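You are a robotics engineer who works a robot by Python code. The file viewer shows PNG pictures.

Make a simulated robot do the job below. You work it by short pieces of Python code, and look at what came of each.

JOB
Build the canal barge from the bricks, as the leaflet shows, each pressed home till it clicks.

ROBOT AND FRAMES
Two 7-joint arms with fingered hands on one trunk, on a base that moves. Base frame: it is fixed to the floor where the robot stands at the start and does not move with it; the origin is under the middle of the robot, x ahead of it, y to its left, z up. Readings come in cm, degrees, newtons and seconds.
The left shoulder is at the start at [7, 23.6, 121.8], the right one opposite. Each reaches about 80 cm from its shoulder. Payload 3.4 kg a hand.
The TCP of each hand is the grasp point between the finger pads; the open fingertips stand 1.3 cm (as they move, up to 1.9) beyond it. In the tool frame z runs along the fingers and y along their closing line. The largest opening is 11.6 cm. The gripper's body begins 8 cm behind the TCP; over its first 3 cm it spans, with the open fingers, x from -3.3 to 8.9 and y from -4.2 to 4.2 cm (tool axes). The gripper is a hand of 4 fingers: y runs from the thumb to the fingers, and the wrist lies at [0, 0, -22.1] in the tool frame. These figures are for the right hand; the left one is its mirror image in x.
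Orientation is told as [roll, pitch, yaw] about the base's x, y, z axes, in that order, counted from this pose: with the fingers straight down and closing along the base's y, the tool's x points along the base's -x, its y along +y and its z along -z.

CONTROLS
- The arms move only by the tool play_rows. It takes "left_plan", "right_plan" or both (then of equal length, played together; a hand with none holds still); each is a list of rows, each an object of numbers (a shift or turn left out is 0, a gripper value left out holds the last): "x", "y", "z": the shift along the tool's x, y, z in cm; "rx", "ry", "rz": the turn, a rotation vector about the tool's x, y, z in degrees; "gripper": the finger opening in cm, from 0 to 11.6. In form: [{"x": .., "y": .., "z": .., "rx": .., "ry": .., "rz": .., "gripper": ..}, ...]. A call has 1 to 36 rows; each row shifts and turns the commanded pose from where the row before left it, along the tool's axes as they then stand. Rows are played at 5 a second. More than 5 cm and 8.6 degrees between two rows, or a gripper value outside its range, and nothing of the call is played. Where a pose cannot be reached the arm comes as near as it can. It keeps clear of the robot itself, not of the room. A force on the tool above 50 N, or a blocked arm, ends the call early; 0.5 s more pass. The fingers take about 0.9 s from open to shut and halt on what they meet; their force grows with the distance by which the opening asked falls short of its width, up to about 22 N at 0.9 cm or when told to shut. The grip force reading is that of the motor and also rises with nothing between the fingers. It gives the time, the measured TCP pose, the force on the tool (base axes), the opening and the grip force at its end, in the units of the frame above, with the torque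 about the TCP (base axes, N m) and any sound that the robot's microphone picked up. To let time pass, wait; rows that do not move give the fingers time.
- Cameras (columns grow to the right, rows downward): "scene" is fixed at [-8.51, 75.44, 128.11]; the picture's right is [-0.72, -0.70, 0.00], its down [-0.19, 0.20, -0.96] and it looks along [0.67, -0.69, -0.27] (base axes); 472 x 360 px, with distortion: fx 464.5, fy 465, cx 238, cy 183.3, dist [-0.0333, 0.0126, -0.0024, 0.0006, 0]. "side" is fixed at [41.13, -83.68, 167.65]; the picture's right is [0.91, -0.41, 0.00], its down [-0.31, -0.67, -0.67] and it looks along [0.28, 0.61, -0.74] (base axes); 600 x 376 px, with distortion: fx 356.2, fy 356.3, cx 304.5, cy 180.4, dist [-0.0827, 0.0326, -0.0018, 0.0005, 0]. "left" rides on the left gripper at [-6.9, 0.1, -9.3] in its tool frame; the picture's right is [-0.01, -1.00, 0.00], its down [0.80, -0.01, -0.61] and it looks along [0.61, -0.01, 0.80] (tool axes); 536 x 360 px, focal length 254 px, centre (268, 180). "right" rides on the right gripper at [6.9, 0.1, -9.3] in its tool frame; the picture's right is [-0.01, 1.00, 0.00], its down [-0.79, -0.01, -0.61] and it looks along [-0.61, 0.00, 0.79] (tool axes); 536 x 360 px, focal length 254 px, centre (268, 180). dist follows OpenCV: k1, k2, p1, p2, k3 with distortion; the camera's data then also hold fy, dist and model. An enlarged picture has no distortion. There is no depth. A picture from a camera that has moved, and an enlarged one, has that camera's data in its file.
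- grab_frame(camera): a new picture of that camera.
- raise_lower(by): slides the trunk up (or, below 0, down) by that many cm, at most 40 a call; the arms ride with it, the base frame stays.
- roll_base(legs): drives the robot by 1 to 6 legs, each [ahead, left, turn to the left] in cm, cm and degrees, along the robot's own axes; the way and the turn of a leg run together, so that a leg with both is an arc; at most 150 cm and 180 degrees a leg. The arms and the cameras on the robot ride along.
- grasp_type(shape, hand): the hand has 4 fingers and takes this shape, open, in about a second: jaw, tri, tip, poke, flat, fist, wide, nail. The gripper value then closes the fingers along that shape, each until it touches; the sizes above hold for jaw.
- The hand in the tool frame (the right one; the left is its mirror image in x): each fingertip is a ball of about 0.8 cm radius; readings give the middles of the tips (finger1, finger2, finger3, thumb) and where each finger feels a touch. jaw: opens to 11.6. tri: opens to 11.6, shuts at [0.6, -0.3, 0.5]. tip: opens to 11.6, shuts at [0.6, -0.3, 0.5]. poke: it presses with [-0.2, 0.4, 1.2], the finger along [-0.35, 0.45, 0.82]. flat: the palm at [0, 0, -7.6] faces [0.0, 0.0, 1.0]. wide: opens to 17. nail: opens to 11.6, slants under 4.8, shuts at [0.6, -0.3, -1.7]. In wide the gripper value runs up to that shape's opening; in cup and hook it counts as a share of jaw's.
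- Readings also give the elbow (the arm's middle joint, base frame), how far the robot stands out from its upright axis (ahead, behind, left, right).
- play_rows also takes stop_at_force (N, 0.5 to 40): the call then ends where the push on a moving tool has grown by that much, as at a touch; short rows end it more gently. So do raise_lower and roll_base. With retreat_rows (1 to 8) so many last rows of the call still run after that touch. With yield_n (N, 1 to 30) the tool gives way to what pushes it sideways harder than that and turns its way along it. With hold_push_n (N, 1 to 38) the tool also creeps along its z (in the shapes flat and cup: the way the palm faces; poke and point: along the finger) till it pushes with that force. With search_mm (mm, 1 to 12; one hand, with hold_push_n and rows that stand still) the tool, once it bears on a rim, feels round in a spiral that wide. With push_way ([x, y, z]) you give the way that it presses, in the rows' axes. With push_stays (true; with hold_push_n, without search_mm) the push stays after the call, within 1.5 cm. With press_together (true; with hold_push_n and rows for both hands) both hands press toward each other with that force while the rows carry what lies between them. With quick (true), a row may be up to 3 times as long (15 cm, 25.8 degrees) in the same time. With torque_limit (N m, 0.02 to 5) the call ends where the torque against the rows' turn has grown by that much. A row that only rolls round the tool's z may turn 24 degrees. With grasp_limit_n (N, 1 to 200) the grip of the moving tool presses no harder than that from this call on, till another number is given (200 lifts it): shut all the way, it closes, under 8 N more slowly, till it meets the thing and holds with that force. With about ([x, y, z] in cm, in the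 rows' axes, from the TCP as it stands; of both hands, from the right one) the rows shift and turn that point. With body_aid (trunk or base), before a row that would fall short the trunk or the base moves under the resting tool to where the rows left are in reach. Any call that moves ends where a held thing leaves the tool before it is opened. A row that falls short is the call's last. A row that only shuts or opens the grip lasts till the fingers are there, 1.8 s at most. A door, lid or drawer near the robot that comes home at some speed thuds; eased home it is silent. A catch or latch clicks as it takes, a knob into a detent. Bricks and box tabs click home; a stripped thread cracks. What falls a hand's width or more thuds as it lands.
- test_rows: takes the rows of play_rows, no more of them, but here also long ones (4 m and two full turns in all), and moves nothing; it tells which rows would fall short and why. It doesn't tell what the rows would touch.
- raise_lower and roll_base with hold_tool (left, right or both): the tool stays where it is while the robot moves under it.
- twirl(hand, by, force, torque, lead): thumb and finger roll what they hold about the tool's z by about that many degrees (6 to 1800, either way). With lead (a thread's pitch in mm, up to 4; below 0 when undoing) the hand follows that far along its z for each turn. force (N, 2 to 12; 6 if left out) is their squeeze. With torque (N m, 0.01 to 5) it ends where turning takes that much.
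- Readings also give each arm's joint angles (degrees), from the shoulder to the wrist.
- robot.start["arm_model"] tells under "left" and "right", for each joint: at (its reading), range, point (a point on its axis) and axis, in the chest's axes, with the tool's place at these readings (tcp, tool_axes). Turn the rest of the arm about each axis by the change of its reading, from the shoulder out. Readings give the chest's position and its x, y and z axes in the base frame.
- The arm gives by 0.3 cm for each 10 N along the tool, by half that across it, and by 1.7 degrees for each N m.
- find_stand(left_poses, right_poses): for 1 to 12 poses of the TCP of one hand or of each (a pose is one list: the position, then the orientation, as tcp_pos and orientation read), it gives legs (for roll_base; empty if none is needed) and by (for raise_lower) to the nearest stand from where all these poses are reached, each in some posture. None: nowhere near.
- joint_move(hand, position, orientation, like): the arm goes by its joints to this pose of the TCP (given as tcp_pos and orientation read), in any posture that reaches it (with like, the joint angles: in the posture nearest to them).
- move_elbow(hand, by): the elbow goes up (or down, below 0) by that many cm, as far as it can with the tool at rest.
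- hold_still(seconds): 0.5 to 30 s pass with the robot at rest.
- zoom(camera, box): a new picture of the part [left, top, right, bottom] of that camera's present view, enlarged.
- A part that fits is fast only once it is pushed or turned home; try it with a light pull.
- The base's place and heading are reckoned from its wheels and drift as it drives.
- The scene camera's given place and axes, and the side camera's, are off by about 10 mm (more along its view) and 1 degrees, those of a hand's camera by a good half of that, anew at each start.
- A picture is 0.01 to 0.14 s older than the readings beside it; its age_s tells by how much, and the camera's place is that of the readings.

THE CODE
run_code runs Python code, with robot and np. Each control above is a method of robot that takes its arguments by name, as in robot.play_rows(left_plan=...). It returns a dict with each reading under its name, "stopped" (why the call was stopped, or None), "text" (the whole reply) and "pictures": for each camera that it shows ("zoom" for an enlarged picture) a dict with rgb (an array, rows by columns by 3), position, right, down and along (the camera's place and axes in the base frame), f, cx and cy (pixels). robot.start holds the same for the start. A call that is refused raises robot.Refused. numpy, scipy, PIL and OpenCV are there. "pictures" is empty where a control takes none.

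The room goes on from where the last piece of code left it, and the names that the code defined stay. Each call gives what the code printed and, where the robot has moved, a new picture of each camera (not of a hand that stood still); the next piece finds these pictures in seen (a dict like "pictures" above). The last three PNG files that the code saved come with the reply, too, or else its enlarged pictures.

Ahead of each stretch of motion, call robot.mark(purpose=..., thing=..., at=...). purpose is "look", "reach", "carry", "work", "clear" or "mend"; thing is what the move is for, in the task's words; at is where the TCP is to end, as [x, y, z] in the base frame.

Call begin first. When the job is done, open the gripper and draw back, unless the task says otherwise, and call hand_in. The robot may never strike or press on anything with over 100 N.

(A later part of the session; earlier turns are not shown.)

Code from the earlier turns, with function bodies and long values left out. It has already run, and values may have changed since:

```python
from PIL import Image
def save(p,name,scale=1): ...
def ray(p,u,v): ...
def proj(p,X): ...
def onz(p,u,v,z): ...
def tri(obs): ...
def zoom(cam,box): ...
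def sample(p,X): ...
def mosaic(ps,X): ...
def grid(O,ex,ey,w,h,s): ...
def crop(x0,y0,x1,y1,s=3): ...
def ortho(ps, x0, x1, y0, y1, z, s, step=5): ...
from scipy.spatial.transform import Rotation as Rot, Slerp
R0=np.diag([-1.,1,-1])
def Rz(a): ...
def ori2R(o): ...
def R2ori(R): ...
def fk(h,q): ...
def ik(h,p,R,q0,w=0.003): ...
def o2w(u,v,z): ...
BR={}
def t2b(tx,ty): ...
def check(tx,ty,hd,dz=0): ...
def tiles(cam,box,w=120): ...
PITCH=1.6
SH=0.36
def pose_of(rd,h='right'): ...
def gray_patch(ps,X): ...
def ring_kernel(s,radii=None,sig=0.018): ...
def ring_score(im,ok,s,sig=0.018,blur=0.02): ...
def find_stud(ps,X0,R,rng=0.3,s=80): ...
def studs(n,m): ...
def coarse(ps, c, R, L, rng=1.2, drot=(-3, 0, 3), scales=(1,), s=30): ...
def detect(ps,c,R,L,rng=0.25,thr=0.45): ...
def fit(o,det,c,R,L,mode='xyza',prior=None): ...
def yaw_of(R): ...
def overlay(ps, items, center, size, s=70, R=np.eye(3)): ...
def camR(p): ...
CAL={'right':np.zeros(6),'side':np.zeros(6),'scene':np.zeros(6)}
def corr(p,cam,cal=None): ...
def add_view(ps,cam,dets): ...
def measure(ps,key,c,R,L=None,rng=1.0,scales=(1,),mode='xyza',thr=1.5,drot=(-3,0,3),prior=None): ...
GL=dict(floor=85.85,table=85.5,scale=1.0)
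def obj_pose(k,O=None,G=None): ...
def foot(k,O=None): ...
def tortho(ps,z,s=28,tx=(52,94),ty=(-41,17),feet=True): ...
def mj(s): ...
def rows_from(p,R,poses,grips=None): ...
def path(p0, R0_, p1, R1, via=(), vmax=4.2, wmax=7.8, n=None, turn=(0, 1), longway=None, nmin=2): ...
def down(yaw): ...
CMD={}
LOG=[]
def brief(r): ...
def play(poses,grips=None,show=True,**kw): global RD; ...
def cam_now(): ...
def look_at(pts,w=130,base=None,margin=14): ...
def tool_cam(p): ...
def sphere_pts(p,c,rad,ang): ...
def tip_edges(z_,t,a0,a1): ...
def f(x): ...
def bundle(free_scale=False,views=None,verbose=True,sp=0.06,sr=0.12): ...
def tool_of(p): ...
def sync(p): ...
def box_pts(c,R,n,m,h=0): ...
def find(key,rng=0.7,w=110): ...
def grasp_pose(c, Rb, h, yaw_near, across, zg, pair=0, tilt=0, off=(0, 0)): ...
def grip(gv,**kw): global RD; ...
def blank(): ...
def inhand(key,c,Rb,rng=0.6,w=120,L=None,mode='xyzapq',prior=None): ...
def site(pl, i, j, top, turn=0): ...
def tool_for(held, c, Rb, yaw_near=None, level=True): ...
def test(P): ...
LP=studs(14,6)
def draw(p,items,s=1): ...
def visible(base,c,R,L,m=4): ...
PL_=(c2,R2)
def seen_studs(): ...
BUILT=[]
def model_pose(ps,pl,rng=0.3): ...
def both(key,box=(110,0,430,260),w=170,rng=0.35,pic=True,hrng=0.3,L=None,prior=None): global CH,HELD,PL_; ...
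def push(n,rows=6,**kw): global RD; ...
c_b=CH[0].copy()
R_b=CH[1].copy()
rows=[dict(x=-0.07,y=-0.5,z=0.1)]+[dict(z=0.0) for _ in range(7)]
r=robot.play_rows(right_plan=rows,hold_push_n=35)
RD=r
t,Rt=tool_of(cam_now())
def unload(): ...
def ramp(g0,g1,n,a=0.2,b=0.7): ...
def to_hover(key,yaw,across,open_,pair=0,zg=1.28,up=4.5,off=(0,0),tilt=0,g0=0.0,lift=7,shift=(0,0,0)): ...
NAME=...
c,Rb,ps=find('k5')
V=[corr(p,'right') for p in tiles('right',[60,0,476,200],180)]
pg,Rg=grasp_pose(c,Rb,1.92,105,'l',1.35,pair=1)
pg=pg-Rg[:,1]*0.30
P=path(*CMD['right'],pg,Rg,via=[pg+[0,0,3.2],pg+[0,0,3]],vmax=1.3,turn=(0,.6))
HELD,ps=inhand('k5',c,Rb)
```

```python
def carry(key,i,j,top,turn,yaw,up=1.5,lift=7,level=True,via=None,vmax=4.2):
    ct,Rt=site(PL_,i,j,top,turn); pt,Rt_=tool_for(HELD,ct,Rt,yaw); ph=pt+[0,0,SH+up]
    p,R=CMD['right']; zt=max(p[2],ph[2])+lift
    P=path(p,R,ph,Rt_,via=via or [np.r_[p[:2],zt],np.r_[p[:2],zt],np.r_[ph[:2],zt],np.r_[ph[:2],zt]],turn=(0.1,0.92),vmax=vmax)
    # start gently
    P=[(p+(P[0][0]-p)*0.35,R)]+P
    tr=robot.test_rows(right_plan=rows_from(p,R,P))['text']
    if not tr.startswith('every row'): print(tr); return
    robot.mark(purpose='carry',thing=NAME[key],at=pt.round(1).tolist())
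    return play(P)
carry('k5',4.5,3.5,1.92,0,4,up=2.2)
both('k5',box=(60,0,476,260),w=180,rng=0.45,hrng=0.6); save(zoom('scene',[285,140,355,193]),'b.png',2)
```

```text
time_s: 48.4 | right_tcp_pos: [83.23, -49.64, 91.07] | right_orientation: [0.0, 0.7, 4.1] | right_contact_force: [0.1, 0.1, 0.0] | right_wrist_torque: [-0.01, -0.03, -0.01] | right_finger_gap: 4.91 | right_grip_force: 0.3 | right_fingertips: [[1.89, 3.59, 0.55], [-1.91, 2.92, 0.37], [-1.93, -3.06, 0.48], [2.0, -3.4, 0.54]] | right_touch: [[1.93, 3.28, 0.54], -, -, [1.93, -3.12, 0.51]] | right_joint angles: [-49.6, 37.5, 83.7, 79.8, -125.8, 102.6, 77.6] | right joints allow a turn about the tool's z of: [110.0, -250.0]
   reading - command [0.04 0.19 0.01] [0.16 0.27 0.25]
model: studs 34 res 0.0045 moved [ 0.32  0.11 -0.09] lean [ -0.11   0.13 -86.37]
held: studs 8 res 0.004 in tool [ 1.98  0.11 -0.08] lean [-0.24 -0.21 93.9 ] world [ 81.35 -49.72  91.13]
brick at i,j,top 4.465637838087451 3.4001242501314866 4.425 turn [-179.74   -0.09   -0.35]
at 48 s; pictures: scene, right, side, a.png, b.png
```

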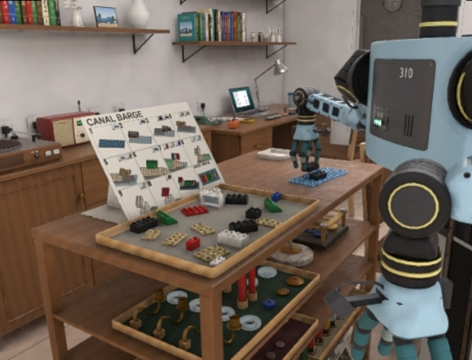

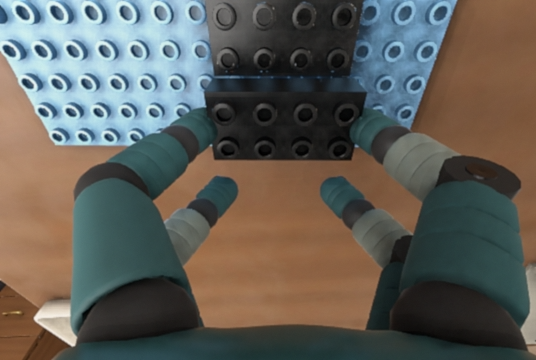

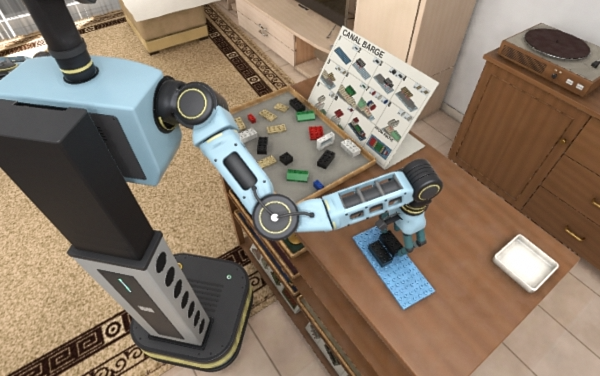

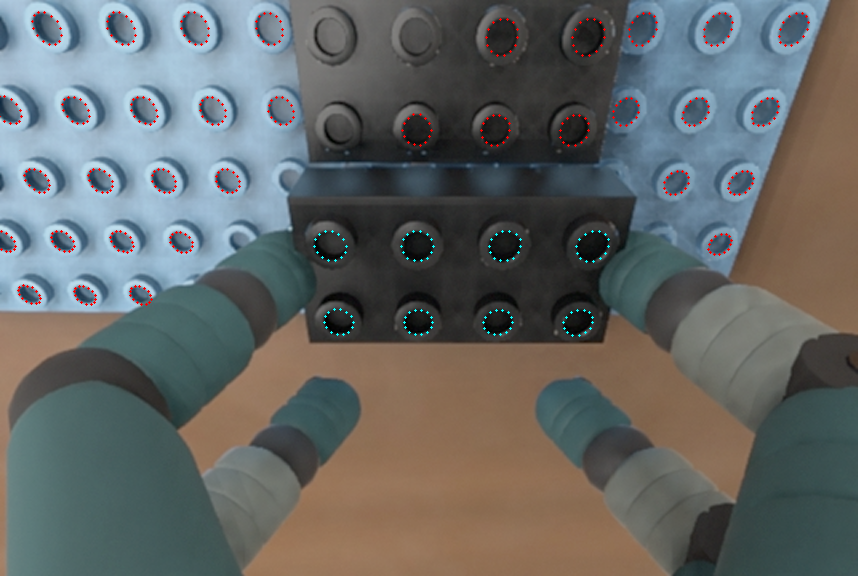

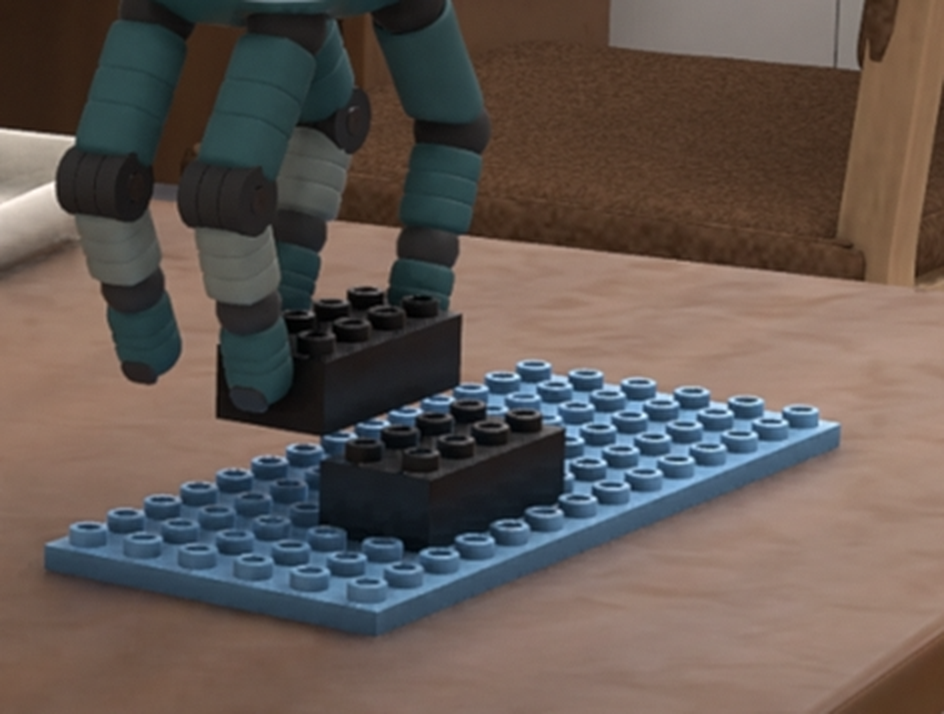

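```python
def free_height(ps,b):
    L=np.array([[(i-6.5)*PITCH,(j-2.5)*PITCH,0] for i in range(b['i'][0],b['i'][1]+1) for j in range(b['j'][0],b['j'][1]+1) if b.get('sj') in (None,j)])
    mid=L.mean(0); c,R=PL_; m=measure(ps,None,c+R@(mid+[0,0,b['top']]),R,L=L-mid,rng=0.3,thr=2.0)
    if m is None: print(b['key'],'not seen'); return
    print(b['key'],'studs',len(m[2]),'off',np.round(R.T@(m[0]-c)-mid-[0,0,b['top']],3).tolist(),'turn',round(yaw_of(R.T@m[1]),2))
ps=[corr(p,'right') for p in tiles('right',[0,0,476,160],170)]
free_height(ps,BUILT[0])
det=detect(ps,PL_[0],PL_[1],LP,0.1,3.0); _,_,res=fit(ps[0]['position'],det,*PL_,LP,'xyzapq'); det=[d for d,e in zip(det,res) if e<0.02]; print(len(det))
add_view(ps,'right',{'plate':det}); old=CAL['right'].copy(); bundle()
both('k5',box=(60,0,476,260),w=180,rng=0.35,hrng=0.4,pic=False)
def lower(i,j,top,turn,yaw,side=(0,0),gap=0.15,n=None):
    ct,Rt=site(PL_,i+side[0]/PITCH,j+side[1]/PITCH,top+SH+gap,turn); pt,Rt_=tool_for(HELD,ct,Rt,yaw); p,R=CMD['right']; dz=p[2]-pt[2]
    top_=np.r_[pt[:2],p[2]]
    return play(path(p,R,pt,Rt_,via=[top_,top_,top_-[0,0,dz*.3]],vmax=0.8,nmin=4,turn=(0,.5),n=n))
lower(4.5,3.5,1.92,0,4,side=(0,0.12))
both('k5',box=(60,0,476,260),w=180); save(zoom('scene',[285,140,355,193]),'b.png',2)
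```

```text
k3 studs 7 off [-0.003, -0.007, -0.007] turn -0.27
37
right [-0.51  0.17 -0.18 -0.1  -0.26 -0.58] in tool [ 6.85 -0.48 -9.53] sd [0.03 0.08 0.1  0.06 0.08 0.09] 
side [ 1.18  0.06  0.36 -0.83 -0.46 -0.78] {'floor': 86.199, 'table': 85.7472, 'scale': 1.0} [0.13 0.13 0.  ]
rms [0.24, 0.2, 0.36, 0.51, 0.4]
[[ 0.02  0.    0.04  0.01 -0.02 -0.14]
 [-0.01 -0.04 -0.04 -0.09  0.08  0.03]
 [ 0.08  0.07 -0.06 -0.02 -0.06  0.01]
 [-0.1  -0.02  0.05 -0.07  0.01  0.11]]
model: studs 34 res 0.0046 moved [-0.04 -0.06 -0.  ] lean [ -0.14   0.06 -86.1 ]
held: studs 8 res 0.0033 in tool [ 2.03  0.07 -0.07] lean [-0.19 -0.09 94.13] world [ 81.3  -49.77  91.12]
brick at i,j,top 4.465833823198928 3.400453425720743 4.425 turn [-179.76   -0.03   -0.33]
time_s: 49.7 | right_tcp_pos: [83.68, -49.78, 88.86] | right_orientation: [-0.2, 1.0, 3.7] | right_contact_force: [0.3, 0.0, 0.3] | right_wrist_torque: [0.03, 0.0, 0.02] | right_finger_gap: 4.91 | right_grip_force: 0.1 | right_fingertips: [[1.89, 3.59, 0.55], [-1.91, 2.92, 0.37], [-1.93, -3.06, 0.48], [2.0, -3.4, 0.54]] | right_touch: [[1.91, 3.32, 0.49], -, -, [1.86, -3.05, 0.57]] | right_joint angles: [-48.4, 38.0, 80.8, 76.7, -126.6, 99.6, 77.4] | right joints allow a turn about the tool's z of: [110.0, -250.0]
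   reading - command [ 0.07 -0.05 -0.16] [-0.23  0.13 -0.14]
model: studs 25 res 0.0062 moved [ 0.05  0.01 -0.08] lean [ -0.27  -0.04 -86.19]
held: studs 8 res 0.0037 in tool [ 2.05  0.06 -0.09] lean [-0.27 -0.03 93.63] world [ 81.72 -49.86  88.93]
brick at i,j,top 4.545667166269786 3.6285103461196844 2.334 turn [179.82  -0.07  -0.54]
at 50 s; pictures: scene, right, side, a.png, b.png
```

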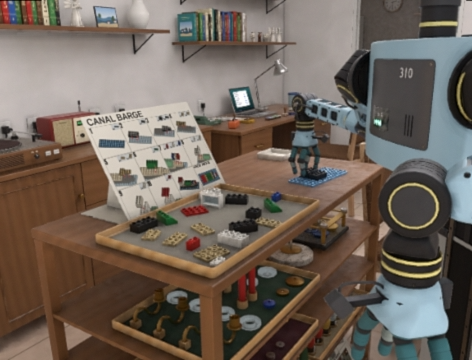

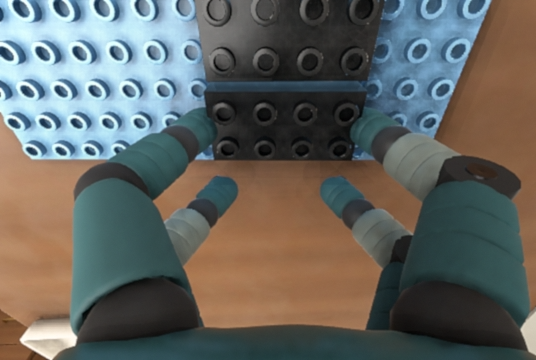

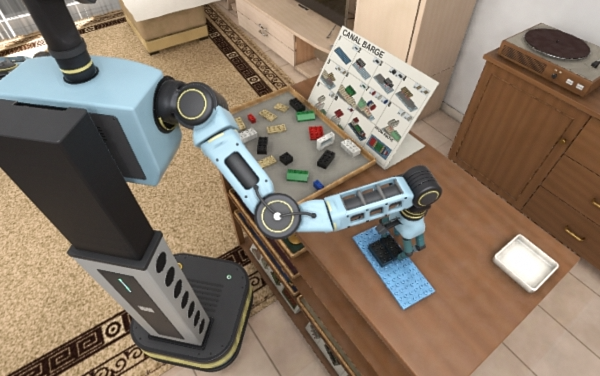

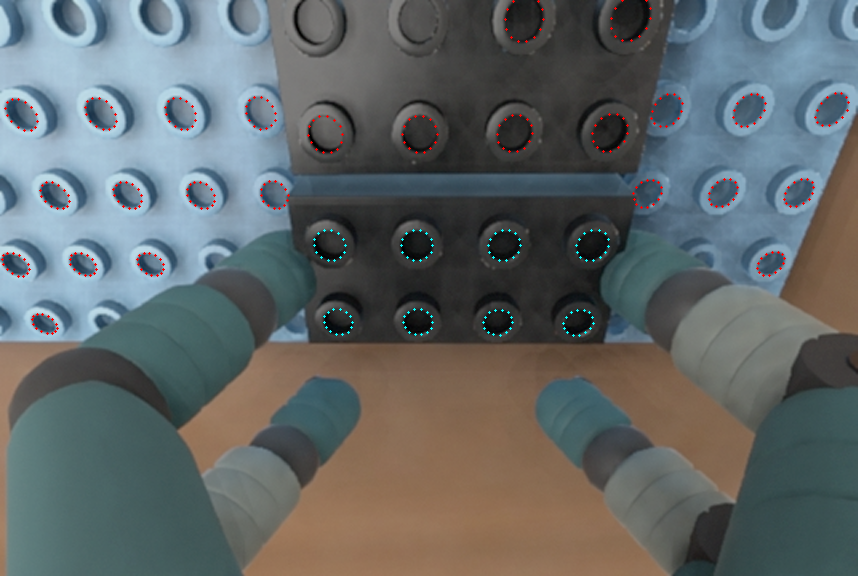

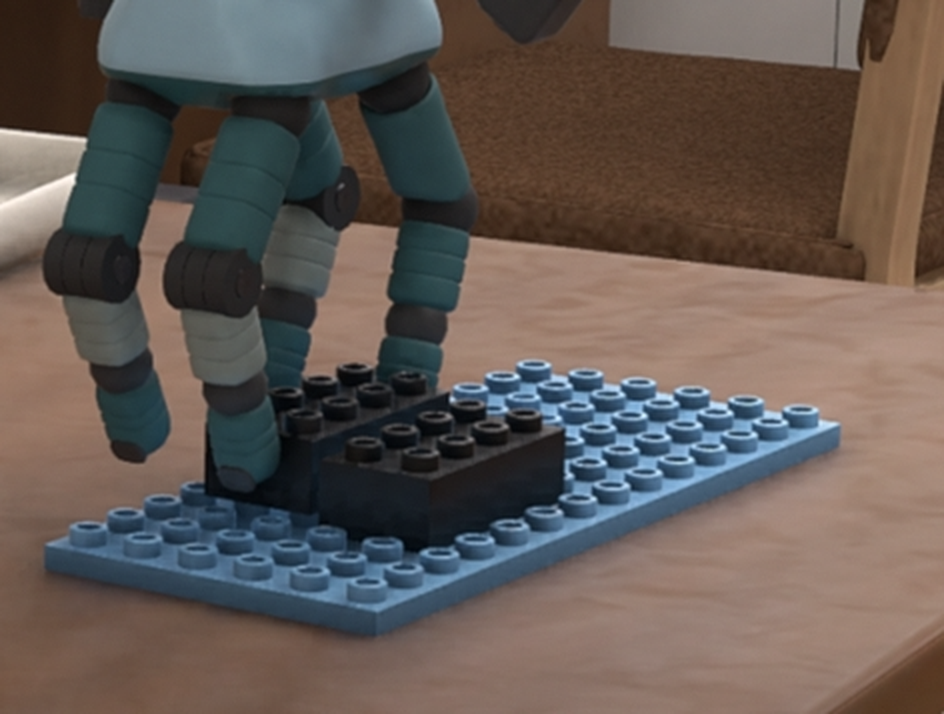

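```python
def seat(i,j,top,turn,yaw,sink=0.15,side=(0,0)):
    ct,Rt=site(PL_,i+side[0]/PITCH,j+side[1]/PITCH,top+0.33,turn); pt,Rt_=tool_for(HELD,ct,Rt,yaw); p,R=CMD['right']
    p1=np.r_[pt[:2],max(p[2],pt[2]+0.06)]
    return play([(p1,Rt_),((p1+pt-[0,0,sink])/2,Rt_),(pt-[0,0,sink],Rt_)])
seat(4.5,3.5,1.92,0,4)
both('k5',box=(60,0,476,260),w=180); save(zoom('scene',[285,140,355,193]),'b.png',2)
```

```text
time_s: 50.4 | right_tcp_pos: [83.49, -49.77, 88.86] | right_orientation: [-0.4, 1.4, 4.0] | right_contact_force: [0.1, -0.8, 1.8] | right_wrist_torque: [0.01, 0.04, -0.01] | right_finger_gap: 4.91 | right_grip_force: 0.2 | right_fingertips: [[1.89, 3.59, 0.55], [-1.91, 2.92, 0.37], [-1.93, -3.06, 0.48], [2.0, -3.4, 0.54]] | right_touch: [[1.95, 3.3, 0.53], -, -, [1.92, -3.07, 0.52]] | right_joint angles: [-48.6, 37.8, 80.4, 77.0, -126.7, 99.7, 77.2] | right joints allow a turn about the tool's z of: [110.0, -250.0]
   reading - command [-0.07 -0.04  0.31] [-0.05 -0.21  0.32]
model: studs 28 res 0.005 moved [-0.18 -0.03  0.14] lean [ -0.25   0.09 -86.26]
held: studs 8 res 0.0032 in tool [ 2.04  0.06 -0.13] lean [-0.38  0.08 93.73] world [ 81.32 -49.83  89.02]
brick at i,j,top 4.4961064367441015 3.4942040707312656 2.268 turn [179.99   0.17  -0.64]
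at 50 s; pictures: scene, side, a.png, b.png
```

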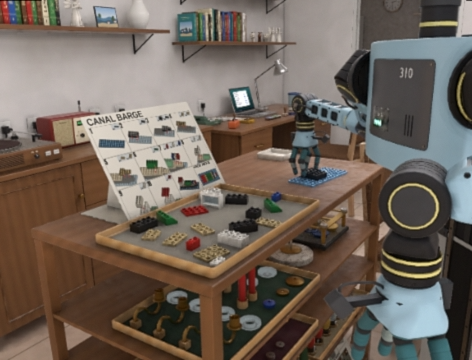

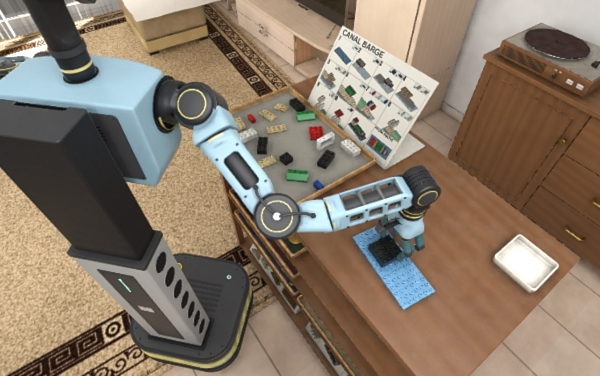

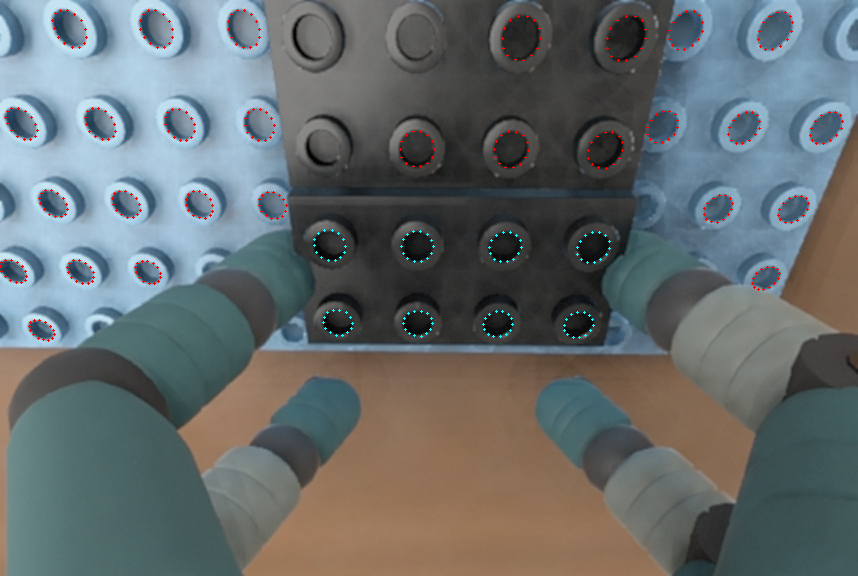

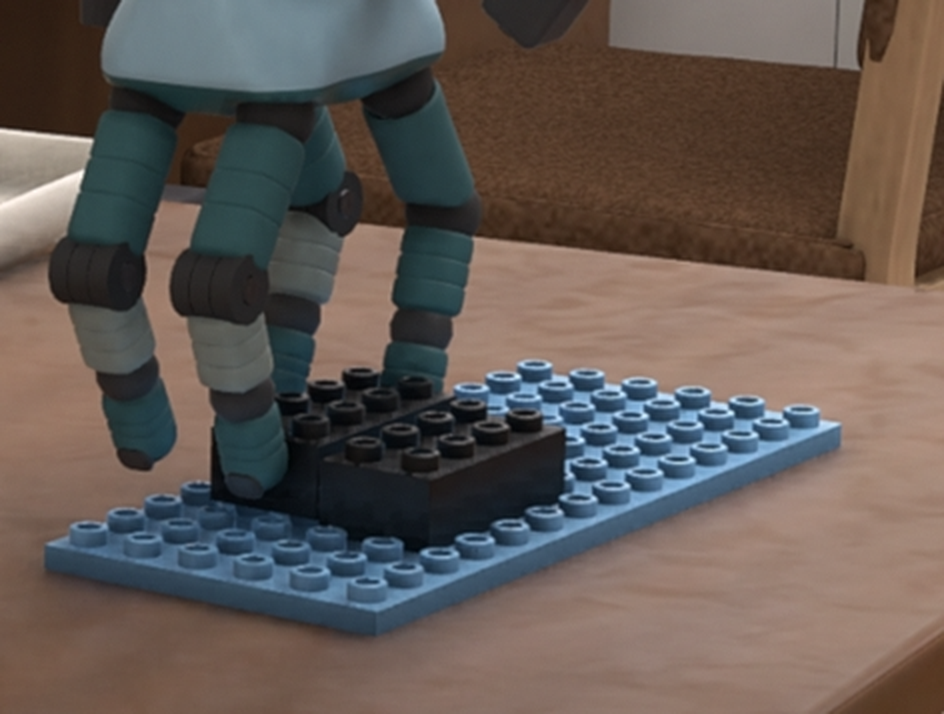

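```python
robot.mark(purpose='work',thing=NAME['k5'],at=np.round(CMD['right'][0]-[0,0,.35],2).tolist())
rows=[dict(gripper=4.4)]+[dict(z=0.0) for _ in range(7)]
r=robot.play_rows(right_plan=rows,hold_push_n=35); RD=r; brief(r)
both('k5',box=(60,0,476,260),w=180,hrng=0.7); save(zoom('scene',[285,140,355,193]),'b.png',2)
```

```text
time_s: 53.7 | right_tcp_pos: [83.45, -49.65, 88.15] | right_orientation: [-0.5, 2.1, 4.1] | right_contact_force: [1.6, -1.8, 35.2] | right_mean force: [1.8, -1.57, 34.04] | right_wrist_torque: [0.03, 0.75, 0.06] | right_finger_gap: 4.6 | right_grip_force: 4.0 | right_fingertips: [[1.91, 3.52, 0.32], [-1.9, 2.23, 0.23], [-1.88, -2.07, 0.38], [1.89, -3.4, 0.38]] | right_touch: [[2.09, 3.61, 0.88], -, -, [2.01, -3.39, 0.86]] | right_joint angles: [-48.0, 39.2, 78.7, 73.7, -126.7, 98.4, 76.4] | right joints allow a turn about the tool's z of: [110.0, -250.0]
model: studs 30 res 0.0065 moved [0.09 0.12 0.04] lean [ -0.09  -0.06 -86.18]
held: studs 8 res 0.0031 in tool [ 2.04 -0.02 -0.68] lean [-1.8   0.14 93.77] world [ 81.36 -49.71  88.99]
brick at i,j,top 4.497642306235265 3.472357052678218 2.203 turn [179.94   0.08  -1.89]
at 54 s; pictures: scene, right, side, a.png, b.png
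```

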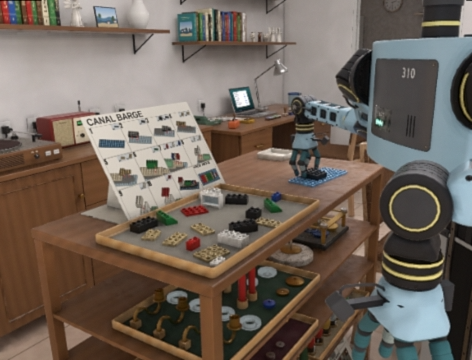

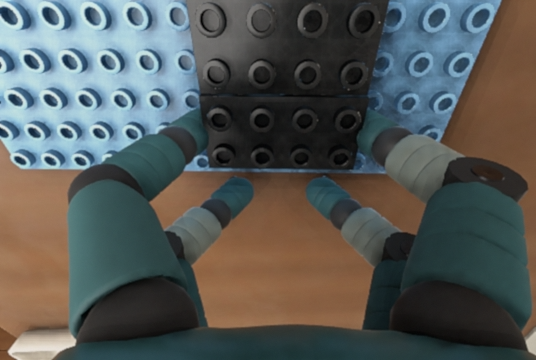

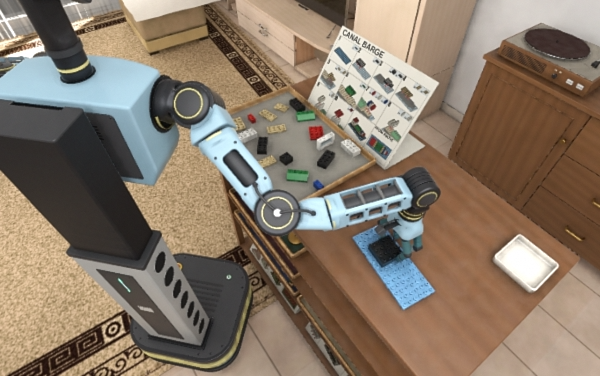

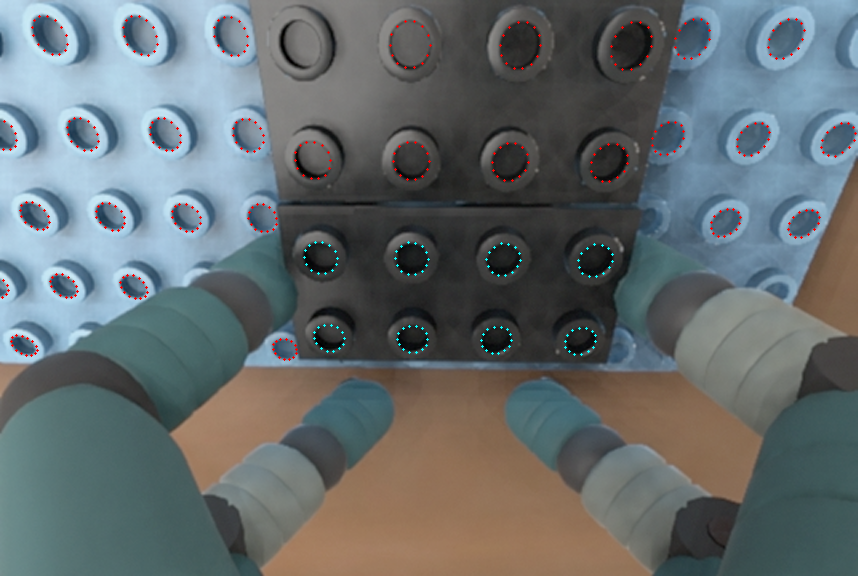

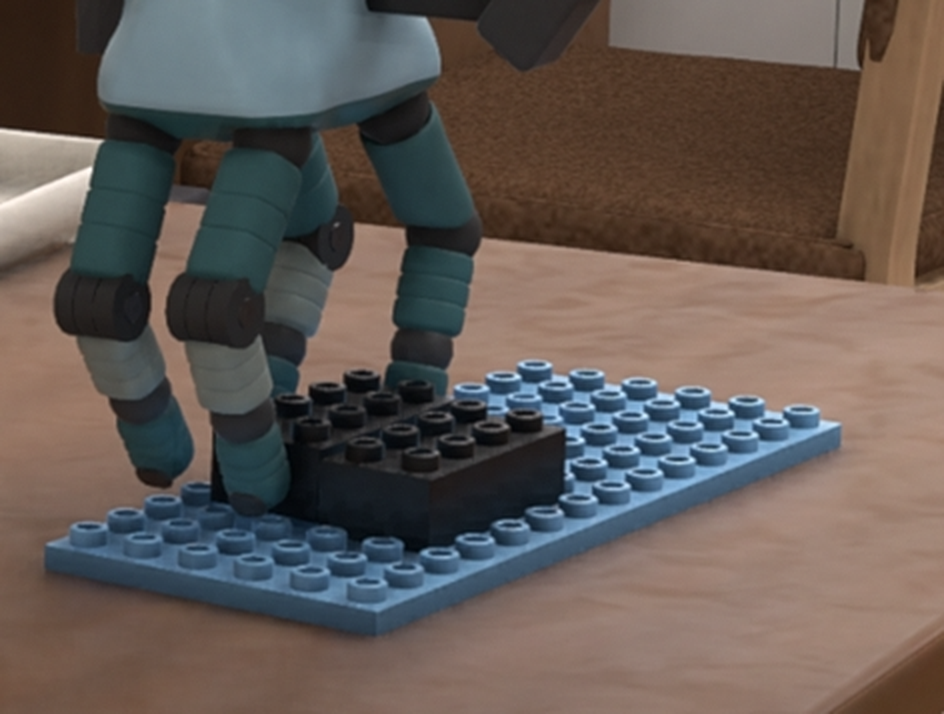

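```python
def release_over(open_,pair=0,rise=2.0,yaw_turn=0,shut=0.0,dy=0.0):
    # ease off, open, rise over the brick and shut above its middle
    global RD,CB
    CB=(CH[0].copy(),CH[1].copy()); p_act,R=CMD['right']; unload(); p,_=CMD['right']
    R2=down(yaw_of(R@R0.T)+yaw_turn); tgt=CB[0]+[0,0,rise]-R2@np.array([1.9*pair,dy,0])
    rows=[]
    if np.linalg.norm(p-p_act)>0.25:
        rows+=rows_from(p,R,[((p+p_act)/2,R),(p_act,R)]); p=p_act
    rows+=[dict(gripper=float(open_))]
    P=path(p,R,tgt,R2,via=[np.r_[p[:2],tgt[2]],np.r_[p[:2],tgt[2]]],vmax=1.5,nmin=3,turn=(0.3,1))
    rows+=rows_from(p,R,P)+[dict(gripper=float(shut))]
    r=robot.play_rows(right_plan=rows); RD=r; LOG.append(r); brief(r); CMD['right']=(tgt,R2); return r
def press(pair=0,n=35,rows=7,at=(0,0),pic=True,key=None):
    global RD
    ps=[corr(p,'right') for p in tiles('right',[60,0,476,260],220)]; t,R=sync(ps[0]); old=PL_
    pl,Lv,res=model_pose(ps,PL_,0.35)
    c=pl[0]+pl[1]@(old[1].T@(CB[0]-old[0]))+pl[1]@np.array([at[0],at[1],0])
    tips=np.array(RD['right_fingertips']); mid=tips[[0,3] if pair==1 else [1,2] if pair==-1 else [0,1,2,3]].mean(0)
    d=R.T@(c-t)-np.array([1.9*pair,mid[1],0]); print('shift',d,'studs',len(Lv))
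    rws=[dict(x=float(d[0]),y=float(d[1]),z=float(max(d[2]-1.72,0)))]+[dict(z=0.0) for _ in range(rows)]
    r=robot.play_rows(right_plan=rws,hold_push_n=n); RD=r; LOG.append(r); brief(r); return r
release_over(7.2,pair=1)
save(zoom('scene',[285,140,355,193]),'b.png',2); blank()
```

```text
time_s: 58.4 | right_tcp_pos: [83.33, -49.92, 90.56] | right_orientation: [0.2, -0.7, 3.9] | right_contact_force: [1.3, -0.5, -0.7] | right_wrist_torque: [0.0, -0.01, -0.02] | right_finger_gap: 2.58 | right_grip_force: 0.0 | right_fingertips: [[1.98, 2.59, 0.46], [-1.82, 1.48, 0.48], [-2.02, -1.29, 0.43], [1.85, -2.62, 0.54]] | right_touch: [[2.09, 2.77, 1.37], -, -, -] | right_joint angles: [-50.2, 36.7, 83.5, 79.8, -125.0, 100.6, 77.5] | right joints allow a turn about the tool's z of: [110.0, -250.0]
at 58 s; pictures: scene, right, side, b.png, a.png
```

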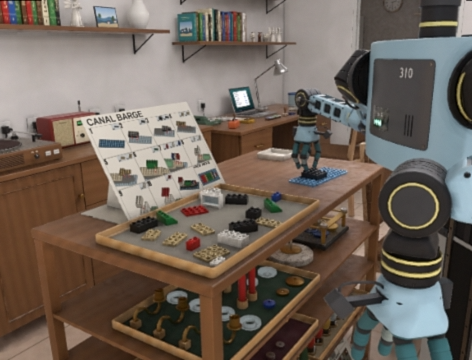

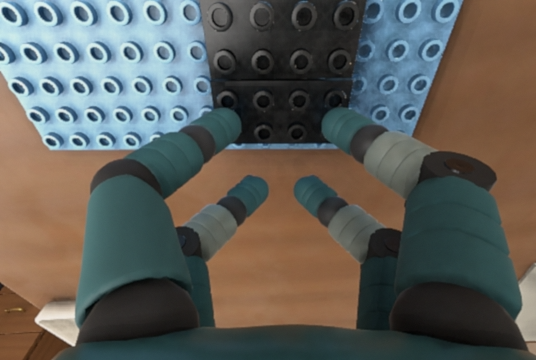

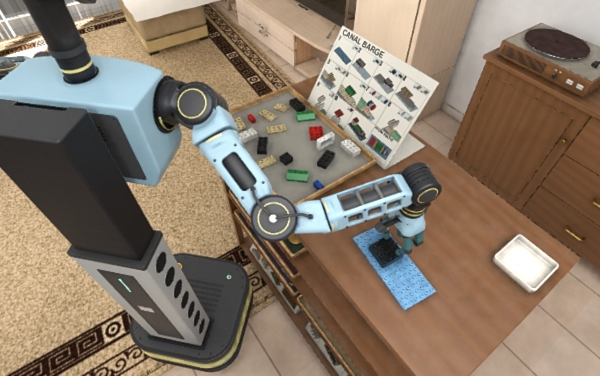

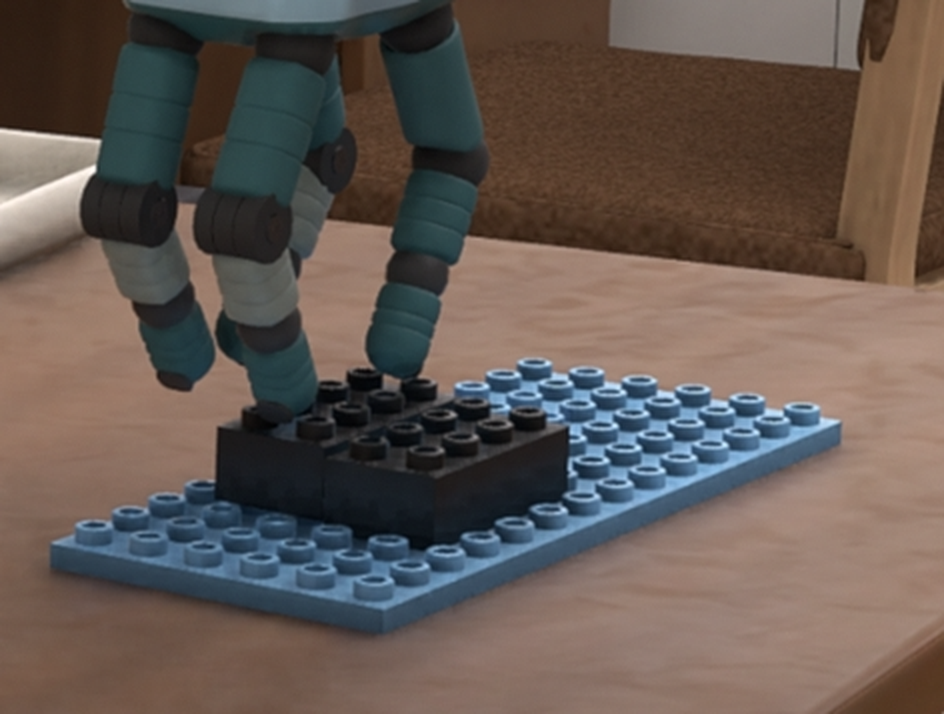

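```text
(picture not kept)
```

```python
t,Rt=tool_of(cam_now()); HELD=(Rt.T@(CB[0]-t),Rt.T@CB[1])
both('k5',box=(60,0,476,260),w=180,hrng=0.6,rng=0.45); CB=(CH[0].copy(),CH[1].copy())
```

```text
model: studs 37 res 0.0052 moved [ 0.15 -0.31 -0.05] lean [ -0.15  -0.05 -85.85]
held: studs 6 res 0.002 in tool [ 1.97 -0.02  1.58] lean [-0.94  0.14 94.09] world [ 81.48 -50.02  88.97]
brick at i,j,top 4.501811569865636 3.463073753684072 2.23 turn [179.94   0.08  -1.09]
at 58 s; pictures: a.png
```

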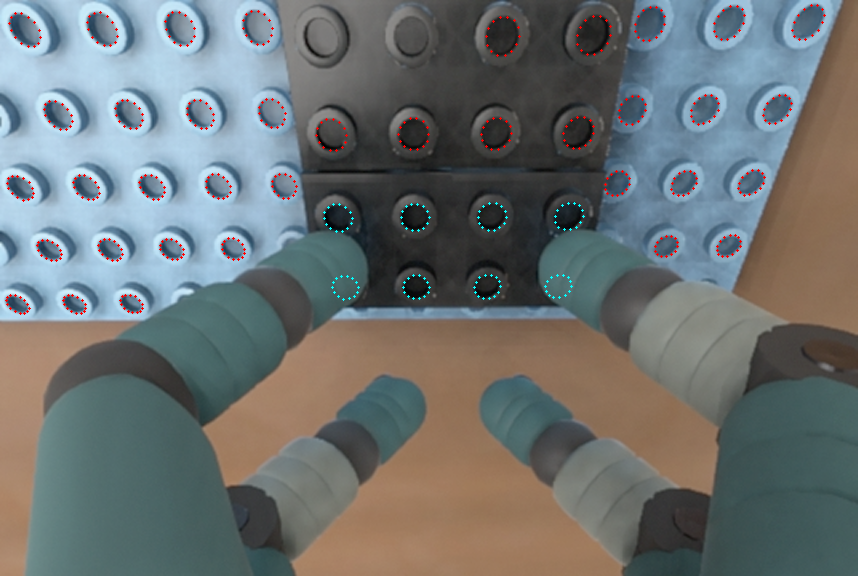

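```python
r=push(35,7)
t,Rt=tool_of(cam_now()); HELD=(Rt.T@(CB[0]-t),Rt.T@CB[1])
both('k5',box=(60,0,476,260),w=180,hrng=0.6,rng=0.45); save(zoom('scene',[285,140,355,193]),'b.png',2)
```

```text
time_s: 60.1 | right_tcp_pos: [83.24, -49.71, 89.86] | right_orientation: [0.2, 0.0, 4.0] | right_contact_force: [3.9, -2.3, 31.2] | right_mean force: [2.49, -1.67, 19.07] | right_wrist_torque: [0.03, 0.58, -0.09] | right_finger_gap: 2.45 | right_grip_force: 21.9 | right_fingertips: [[1.94, 2.54, 0.37], [-1.93, 0.61, 0.31], [-1.98, -0.31, 0.47], [1.75, -2.61, 0.37]] | right_touch: [[1.92, 2.55, 1.2], -, -, [1.78, -2.78, 1.15]] | right_joint angles: [-49.6, 37.8, 81.8, 77.2, -125.2, 99.3, 76.9] | right joints allow a turn about the tool's z of: [110.0, -250.0] | heard: click
model: studs 37 res 0.0047 moved [-0.11  0.07  0.08] lean [ -0.2    0.   -85.76]
held: studs 6 res 0.0052 in tool [ 1.97 -0.08  1.22] lean [-0.44  0.13 94.19] world [ 81.41 -49.94  88.74]
brick at i,j,top 4.502399784335498 3.4882195296286524 1.928 turn [179.94   0.13  -0.64]
at 60 s; pictures: scene, right, side, a.png, b.png
```

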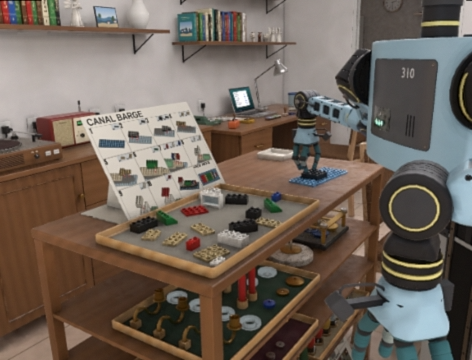

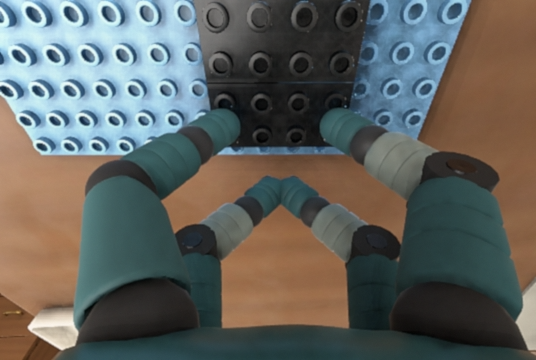

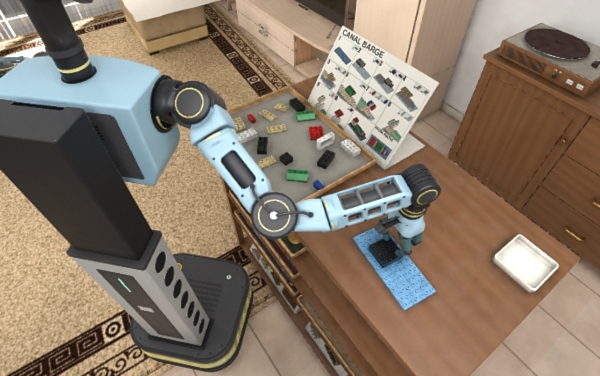

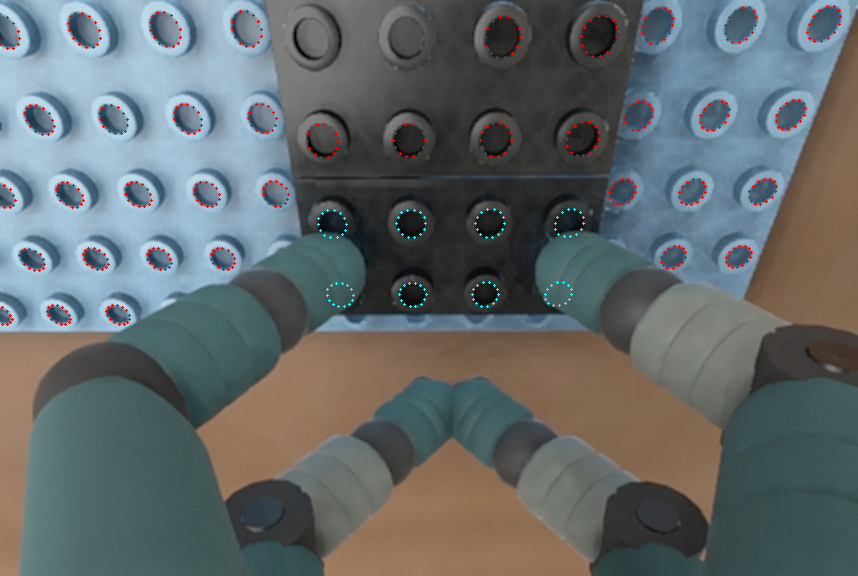

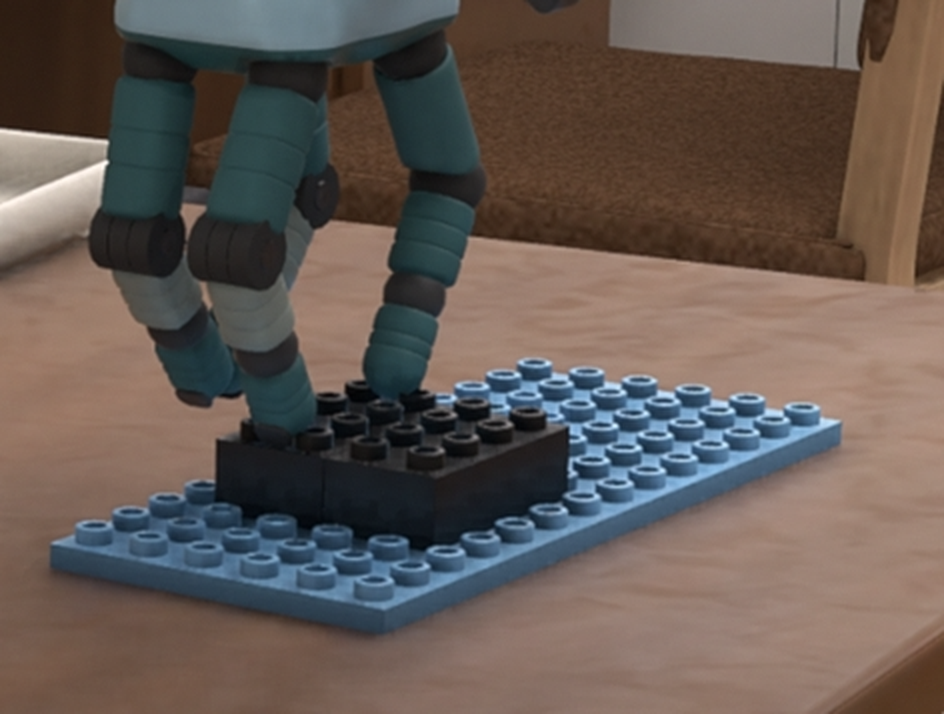

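```python
BUILT.append(dict(key='k5',i=(3,6),j=(3,4),top=1.92))
def unload():
    p,R=CMD['right']; F=np.array(RD['right_contact_force']); f=R.T@F
    CMD['right']=(p-R@(f*np.array([.015,.015,.04])),R)
def play(poses,grips=None,show=True,pre=(),post=(),**kw):
    global RD
    rows=list(pre)+rows_from(*CMD['right'],poses,grips)+list(post)
    r=robot.play_rows(right_plan=rows,**kw); RD=r; LOG.append(r)
    CMD['right']=poses[-1]
    if show: brief(r); print('   reading - command',np.array(r['right_tcp_pos'])-poses[-1][0],Rot.from_matrix(pose_of(r)[1]@poses[-1][1].T).as_rotvec(degrees=True))
    return r
def to_hover(key,yaw,across,open_,pair=0,zg=1.28,up=4.5,off=(0,0),tilt=0,g0=None,lift=7,shift=(0,0,0),let_go=None,longway=None,pose=None):
    c,Rb=pose or obj_pose(key); pg,Rg=grasp_pose(c,Rb,BR[key]['h'],yaw,across,zg,pair,tilt,off); ph=pg+[0,0,up]+np.array(shift)
    pa,R=CMD['right']; unload(); p,R=CMD['right']; pre=[]; gs=[]
    if let_go is not None:
        # ease off while the fingers open, and only then leave
        pre=[(p+(pa-p)*s_,R) for s_ in (.4,.75,.9,1.0)]; gs=[let_go]*4; p=pa; g0=let_go
    zt=max(p[2],ph[2])+lift
    P=path(p,R,ph,Rg,via=[np.r_[p[:2],zt],np.r_[p[:2],zt],np.r_[ph[:2],zt]],turn=(0.1,0.97),longway=longway)
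    tr=robot.test_rows(right_plan=rows_from(*CMD['right'],pre+P))['text']
    if not tr.startswith('every row'): print(tr); CMD['right']=(pa,R); return
    robot.mark(purpose='reach',thing=NAME[key],at=pg.round(1).tolist())
    return play(pre+P,gs+ramp(g0,open_,len(P)))
to_hover('k1',9,'l',4.3,pair=1,zg=1.92+1.1,up=2.5,let_go=4.6)
c,Rb,ps=find('k1')
save(zoom('scene',[115,180,195,240]),'b.png',2); blank()
```

```text
right hand would fall short: row 27 (row 27: joint 1, 2 at its end (1 is at the shoulder); short by 0.5 cm and 0.0 degrees; another posture of the arm reaches the last pose; with body_aid the robot looks for a place from which the rows are in reach)
right fingertips at the last pose, as now bent (base frame): [[82.7, 17.9, 91.8], [86.8, 16.7, 91.9], [86.9, 15.7, 91.9], [83.6, 12.9, 91.8]]
Traceback (most recent call last):
  File "code45", line 26, in <module>
    c,Rb,ps=find('k1')
            ~~~~^^^^^^
  File "code22", line 44, in find
    m=measure(ps,key,c,R,rng=rng,thr=2.0,prior=[0,0,0.05,0,0,0] if b['n']*b['m']<=2 else None); sync(ps[0])
  File "code14", line 16, in measure
    if rng>0.3: sc,c,R=coarse(ps,c,R,L,rng=rng,scales=scales,drot=drot)
                ^^^^^^
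ValueError: not enough values to unpack (expected 3, got 1)
at 60 s; pictures: scene, side, 413_zoom.png
```

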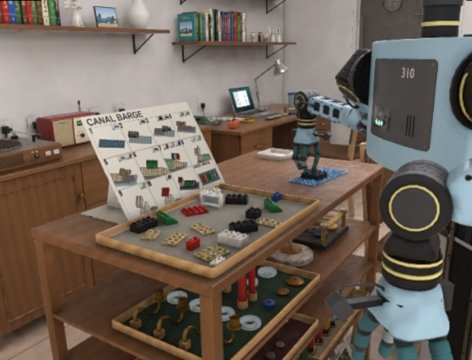

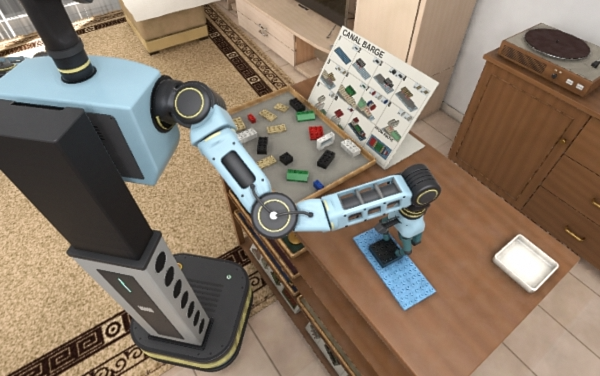

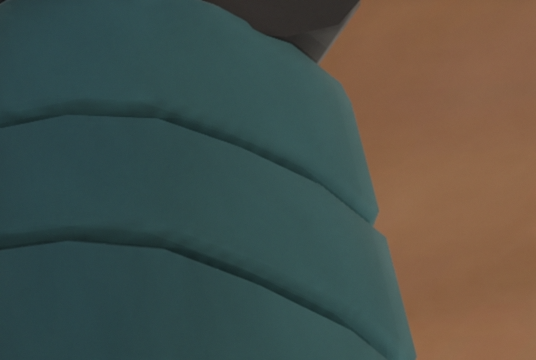

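```python
def reach_test(key,yaw,pair,zg=3.0,across='l'):
    c,Rb=obj_pose(key); pg,Rg=grasp_pose(c,Rb,BR[key]['h'],yaw,across,zg,pair); p,R=CMD['right']
    P=path(p,R,pg+[0,0,3],Rg,via=[p+[0,0,7],pg+[0,0,10]],n=24)+[(pg,Rg),(pg+[0,0,6],Rg)]
    t=robot.test_rows(right_plan=rows_from(p,R,P))['text'].split('\n')[0]
    print(key,round(yaw_of(Rg@R0.T)),pair,t[:170])
for a in [('k1',9,-1),('k1',9,1),('k1',180,1),('t23',125,1),('t23',35,-1),('t23',35,1),('t1',23,1),('t1',23,-1),('g1',77,1),('g1',77,-1),('w2',9,1),('w2',9,-1),('t34',0,0),('w12',14,1),('w12',14,-1),('r12',12,1),('t3',99,1),('w1',100,1),('r34',160,0),('r34',-19,0),('k2',-25,-1),('k2',155,1),('k4',131,1)]: reach_test(*a)
blank()
```

```text
k1 9 -1 every row is in reach
k1 9 1 every row is in reach
k1 -171 1 right hand would fall short: row 10, 11, 12, 13, 14, 15, 16, 17, 18, 19, 20, 21, 22, 23, 24, 25, 26 (row 10: joint 6, 7 at its end (1 is at the shoulder); short by 2.9 cm
t23 35 1 every row is in reach
t23 35 -1 every row is in reach
t23 35 1 every row is in reach
t1 23 1 every row is in reach
t1 23 -1 every row is in reach
g1 77 1 every row is in reach
g1 77 -1 every row is in reach
w2 10 1 every row is in reach
w2 10 -1 every row is in reach
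t34 0 0 right hand would fall short: row 16, 17, 18, 19, 20, 21, 22, 23, 24, 25, 26 (row 16: joint 4, 6, 7 at its end (1 is at the shoulder); short by 4.2 cm and 0.0 degrees; ano
w12 14 1 right hand would fall short: row 13, 14, 15, 16, 17, 18, 19, 20, 21, 22, 23, 24, 25, 26 (row 13: joint 4 at its end (1 is at the shoulder); short by 3.2 cm and 0.0 degree
w12 14 -1 right hand would fall short: row 12, 13, 14, 15, 16, 17, 18, 19, 20, 21, 22, 23, 24, 25, 26 (row 12: joint 4 at its end (1 is at the shoulder); short by 4.3 cm and 1.0 de
r12 12 1 right hand would fall short: row 26 (row 26: joint 6, 7 at its end (1 is at the shoulder); short by 0.5 cm and 0.0 degrees; another posture of the arm reaches the last po
t3 100 1 right hand would fall short: row 16, 17, 18, 19, 20, 21, 22, 23, 24, 25, 26 (row 16: joint 4 at its end (1 is at the shoulder); short by 3.1 cm and 5.0 degrees; the last 
w1 101 1 every row is in reach
r34 161 0 every row is in reach
r34 -19 0 every row is in reach
k2 -24 -1 right hand would fall short: row 16, 17, 18, 19, 20, 21, 22, 23, 24, 25, 26 (row 16: joint 4, 7 at its end (1 is at the shoulder); short by 2.3 cm and 1.0 degrees; anothe
k2 156 1 right hand would fall short: row 16, 17, 18, 19 (row 16: joint 4 at its end (1 is at the shoulder); short by 2.3 cm and 6.0 degrees; another posture of the arm reaches th
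k4 132 1 every row is in reach
at 60 s; pictures: scene, side, a.png
```

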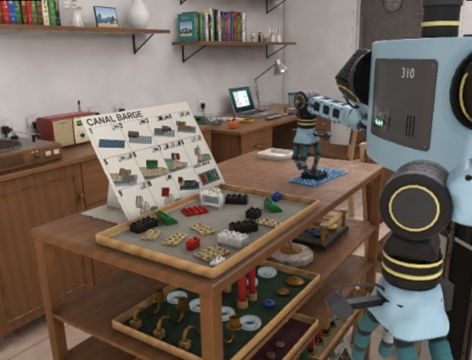

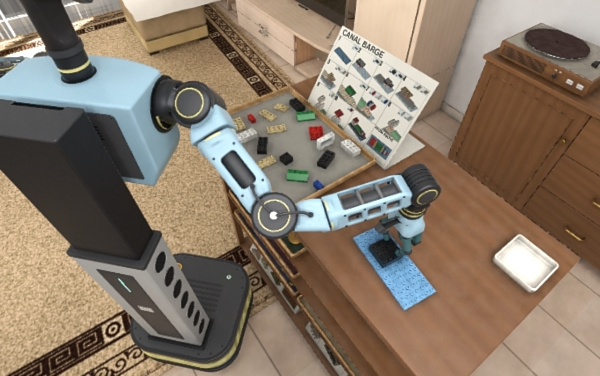

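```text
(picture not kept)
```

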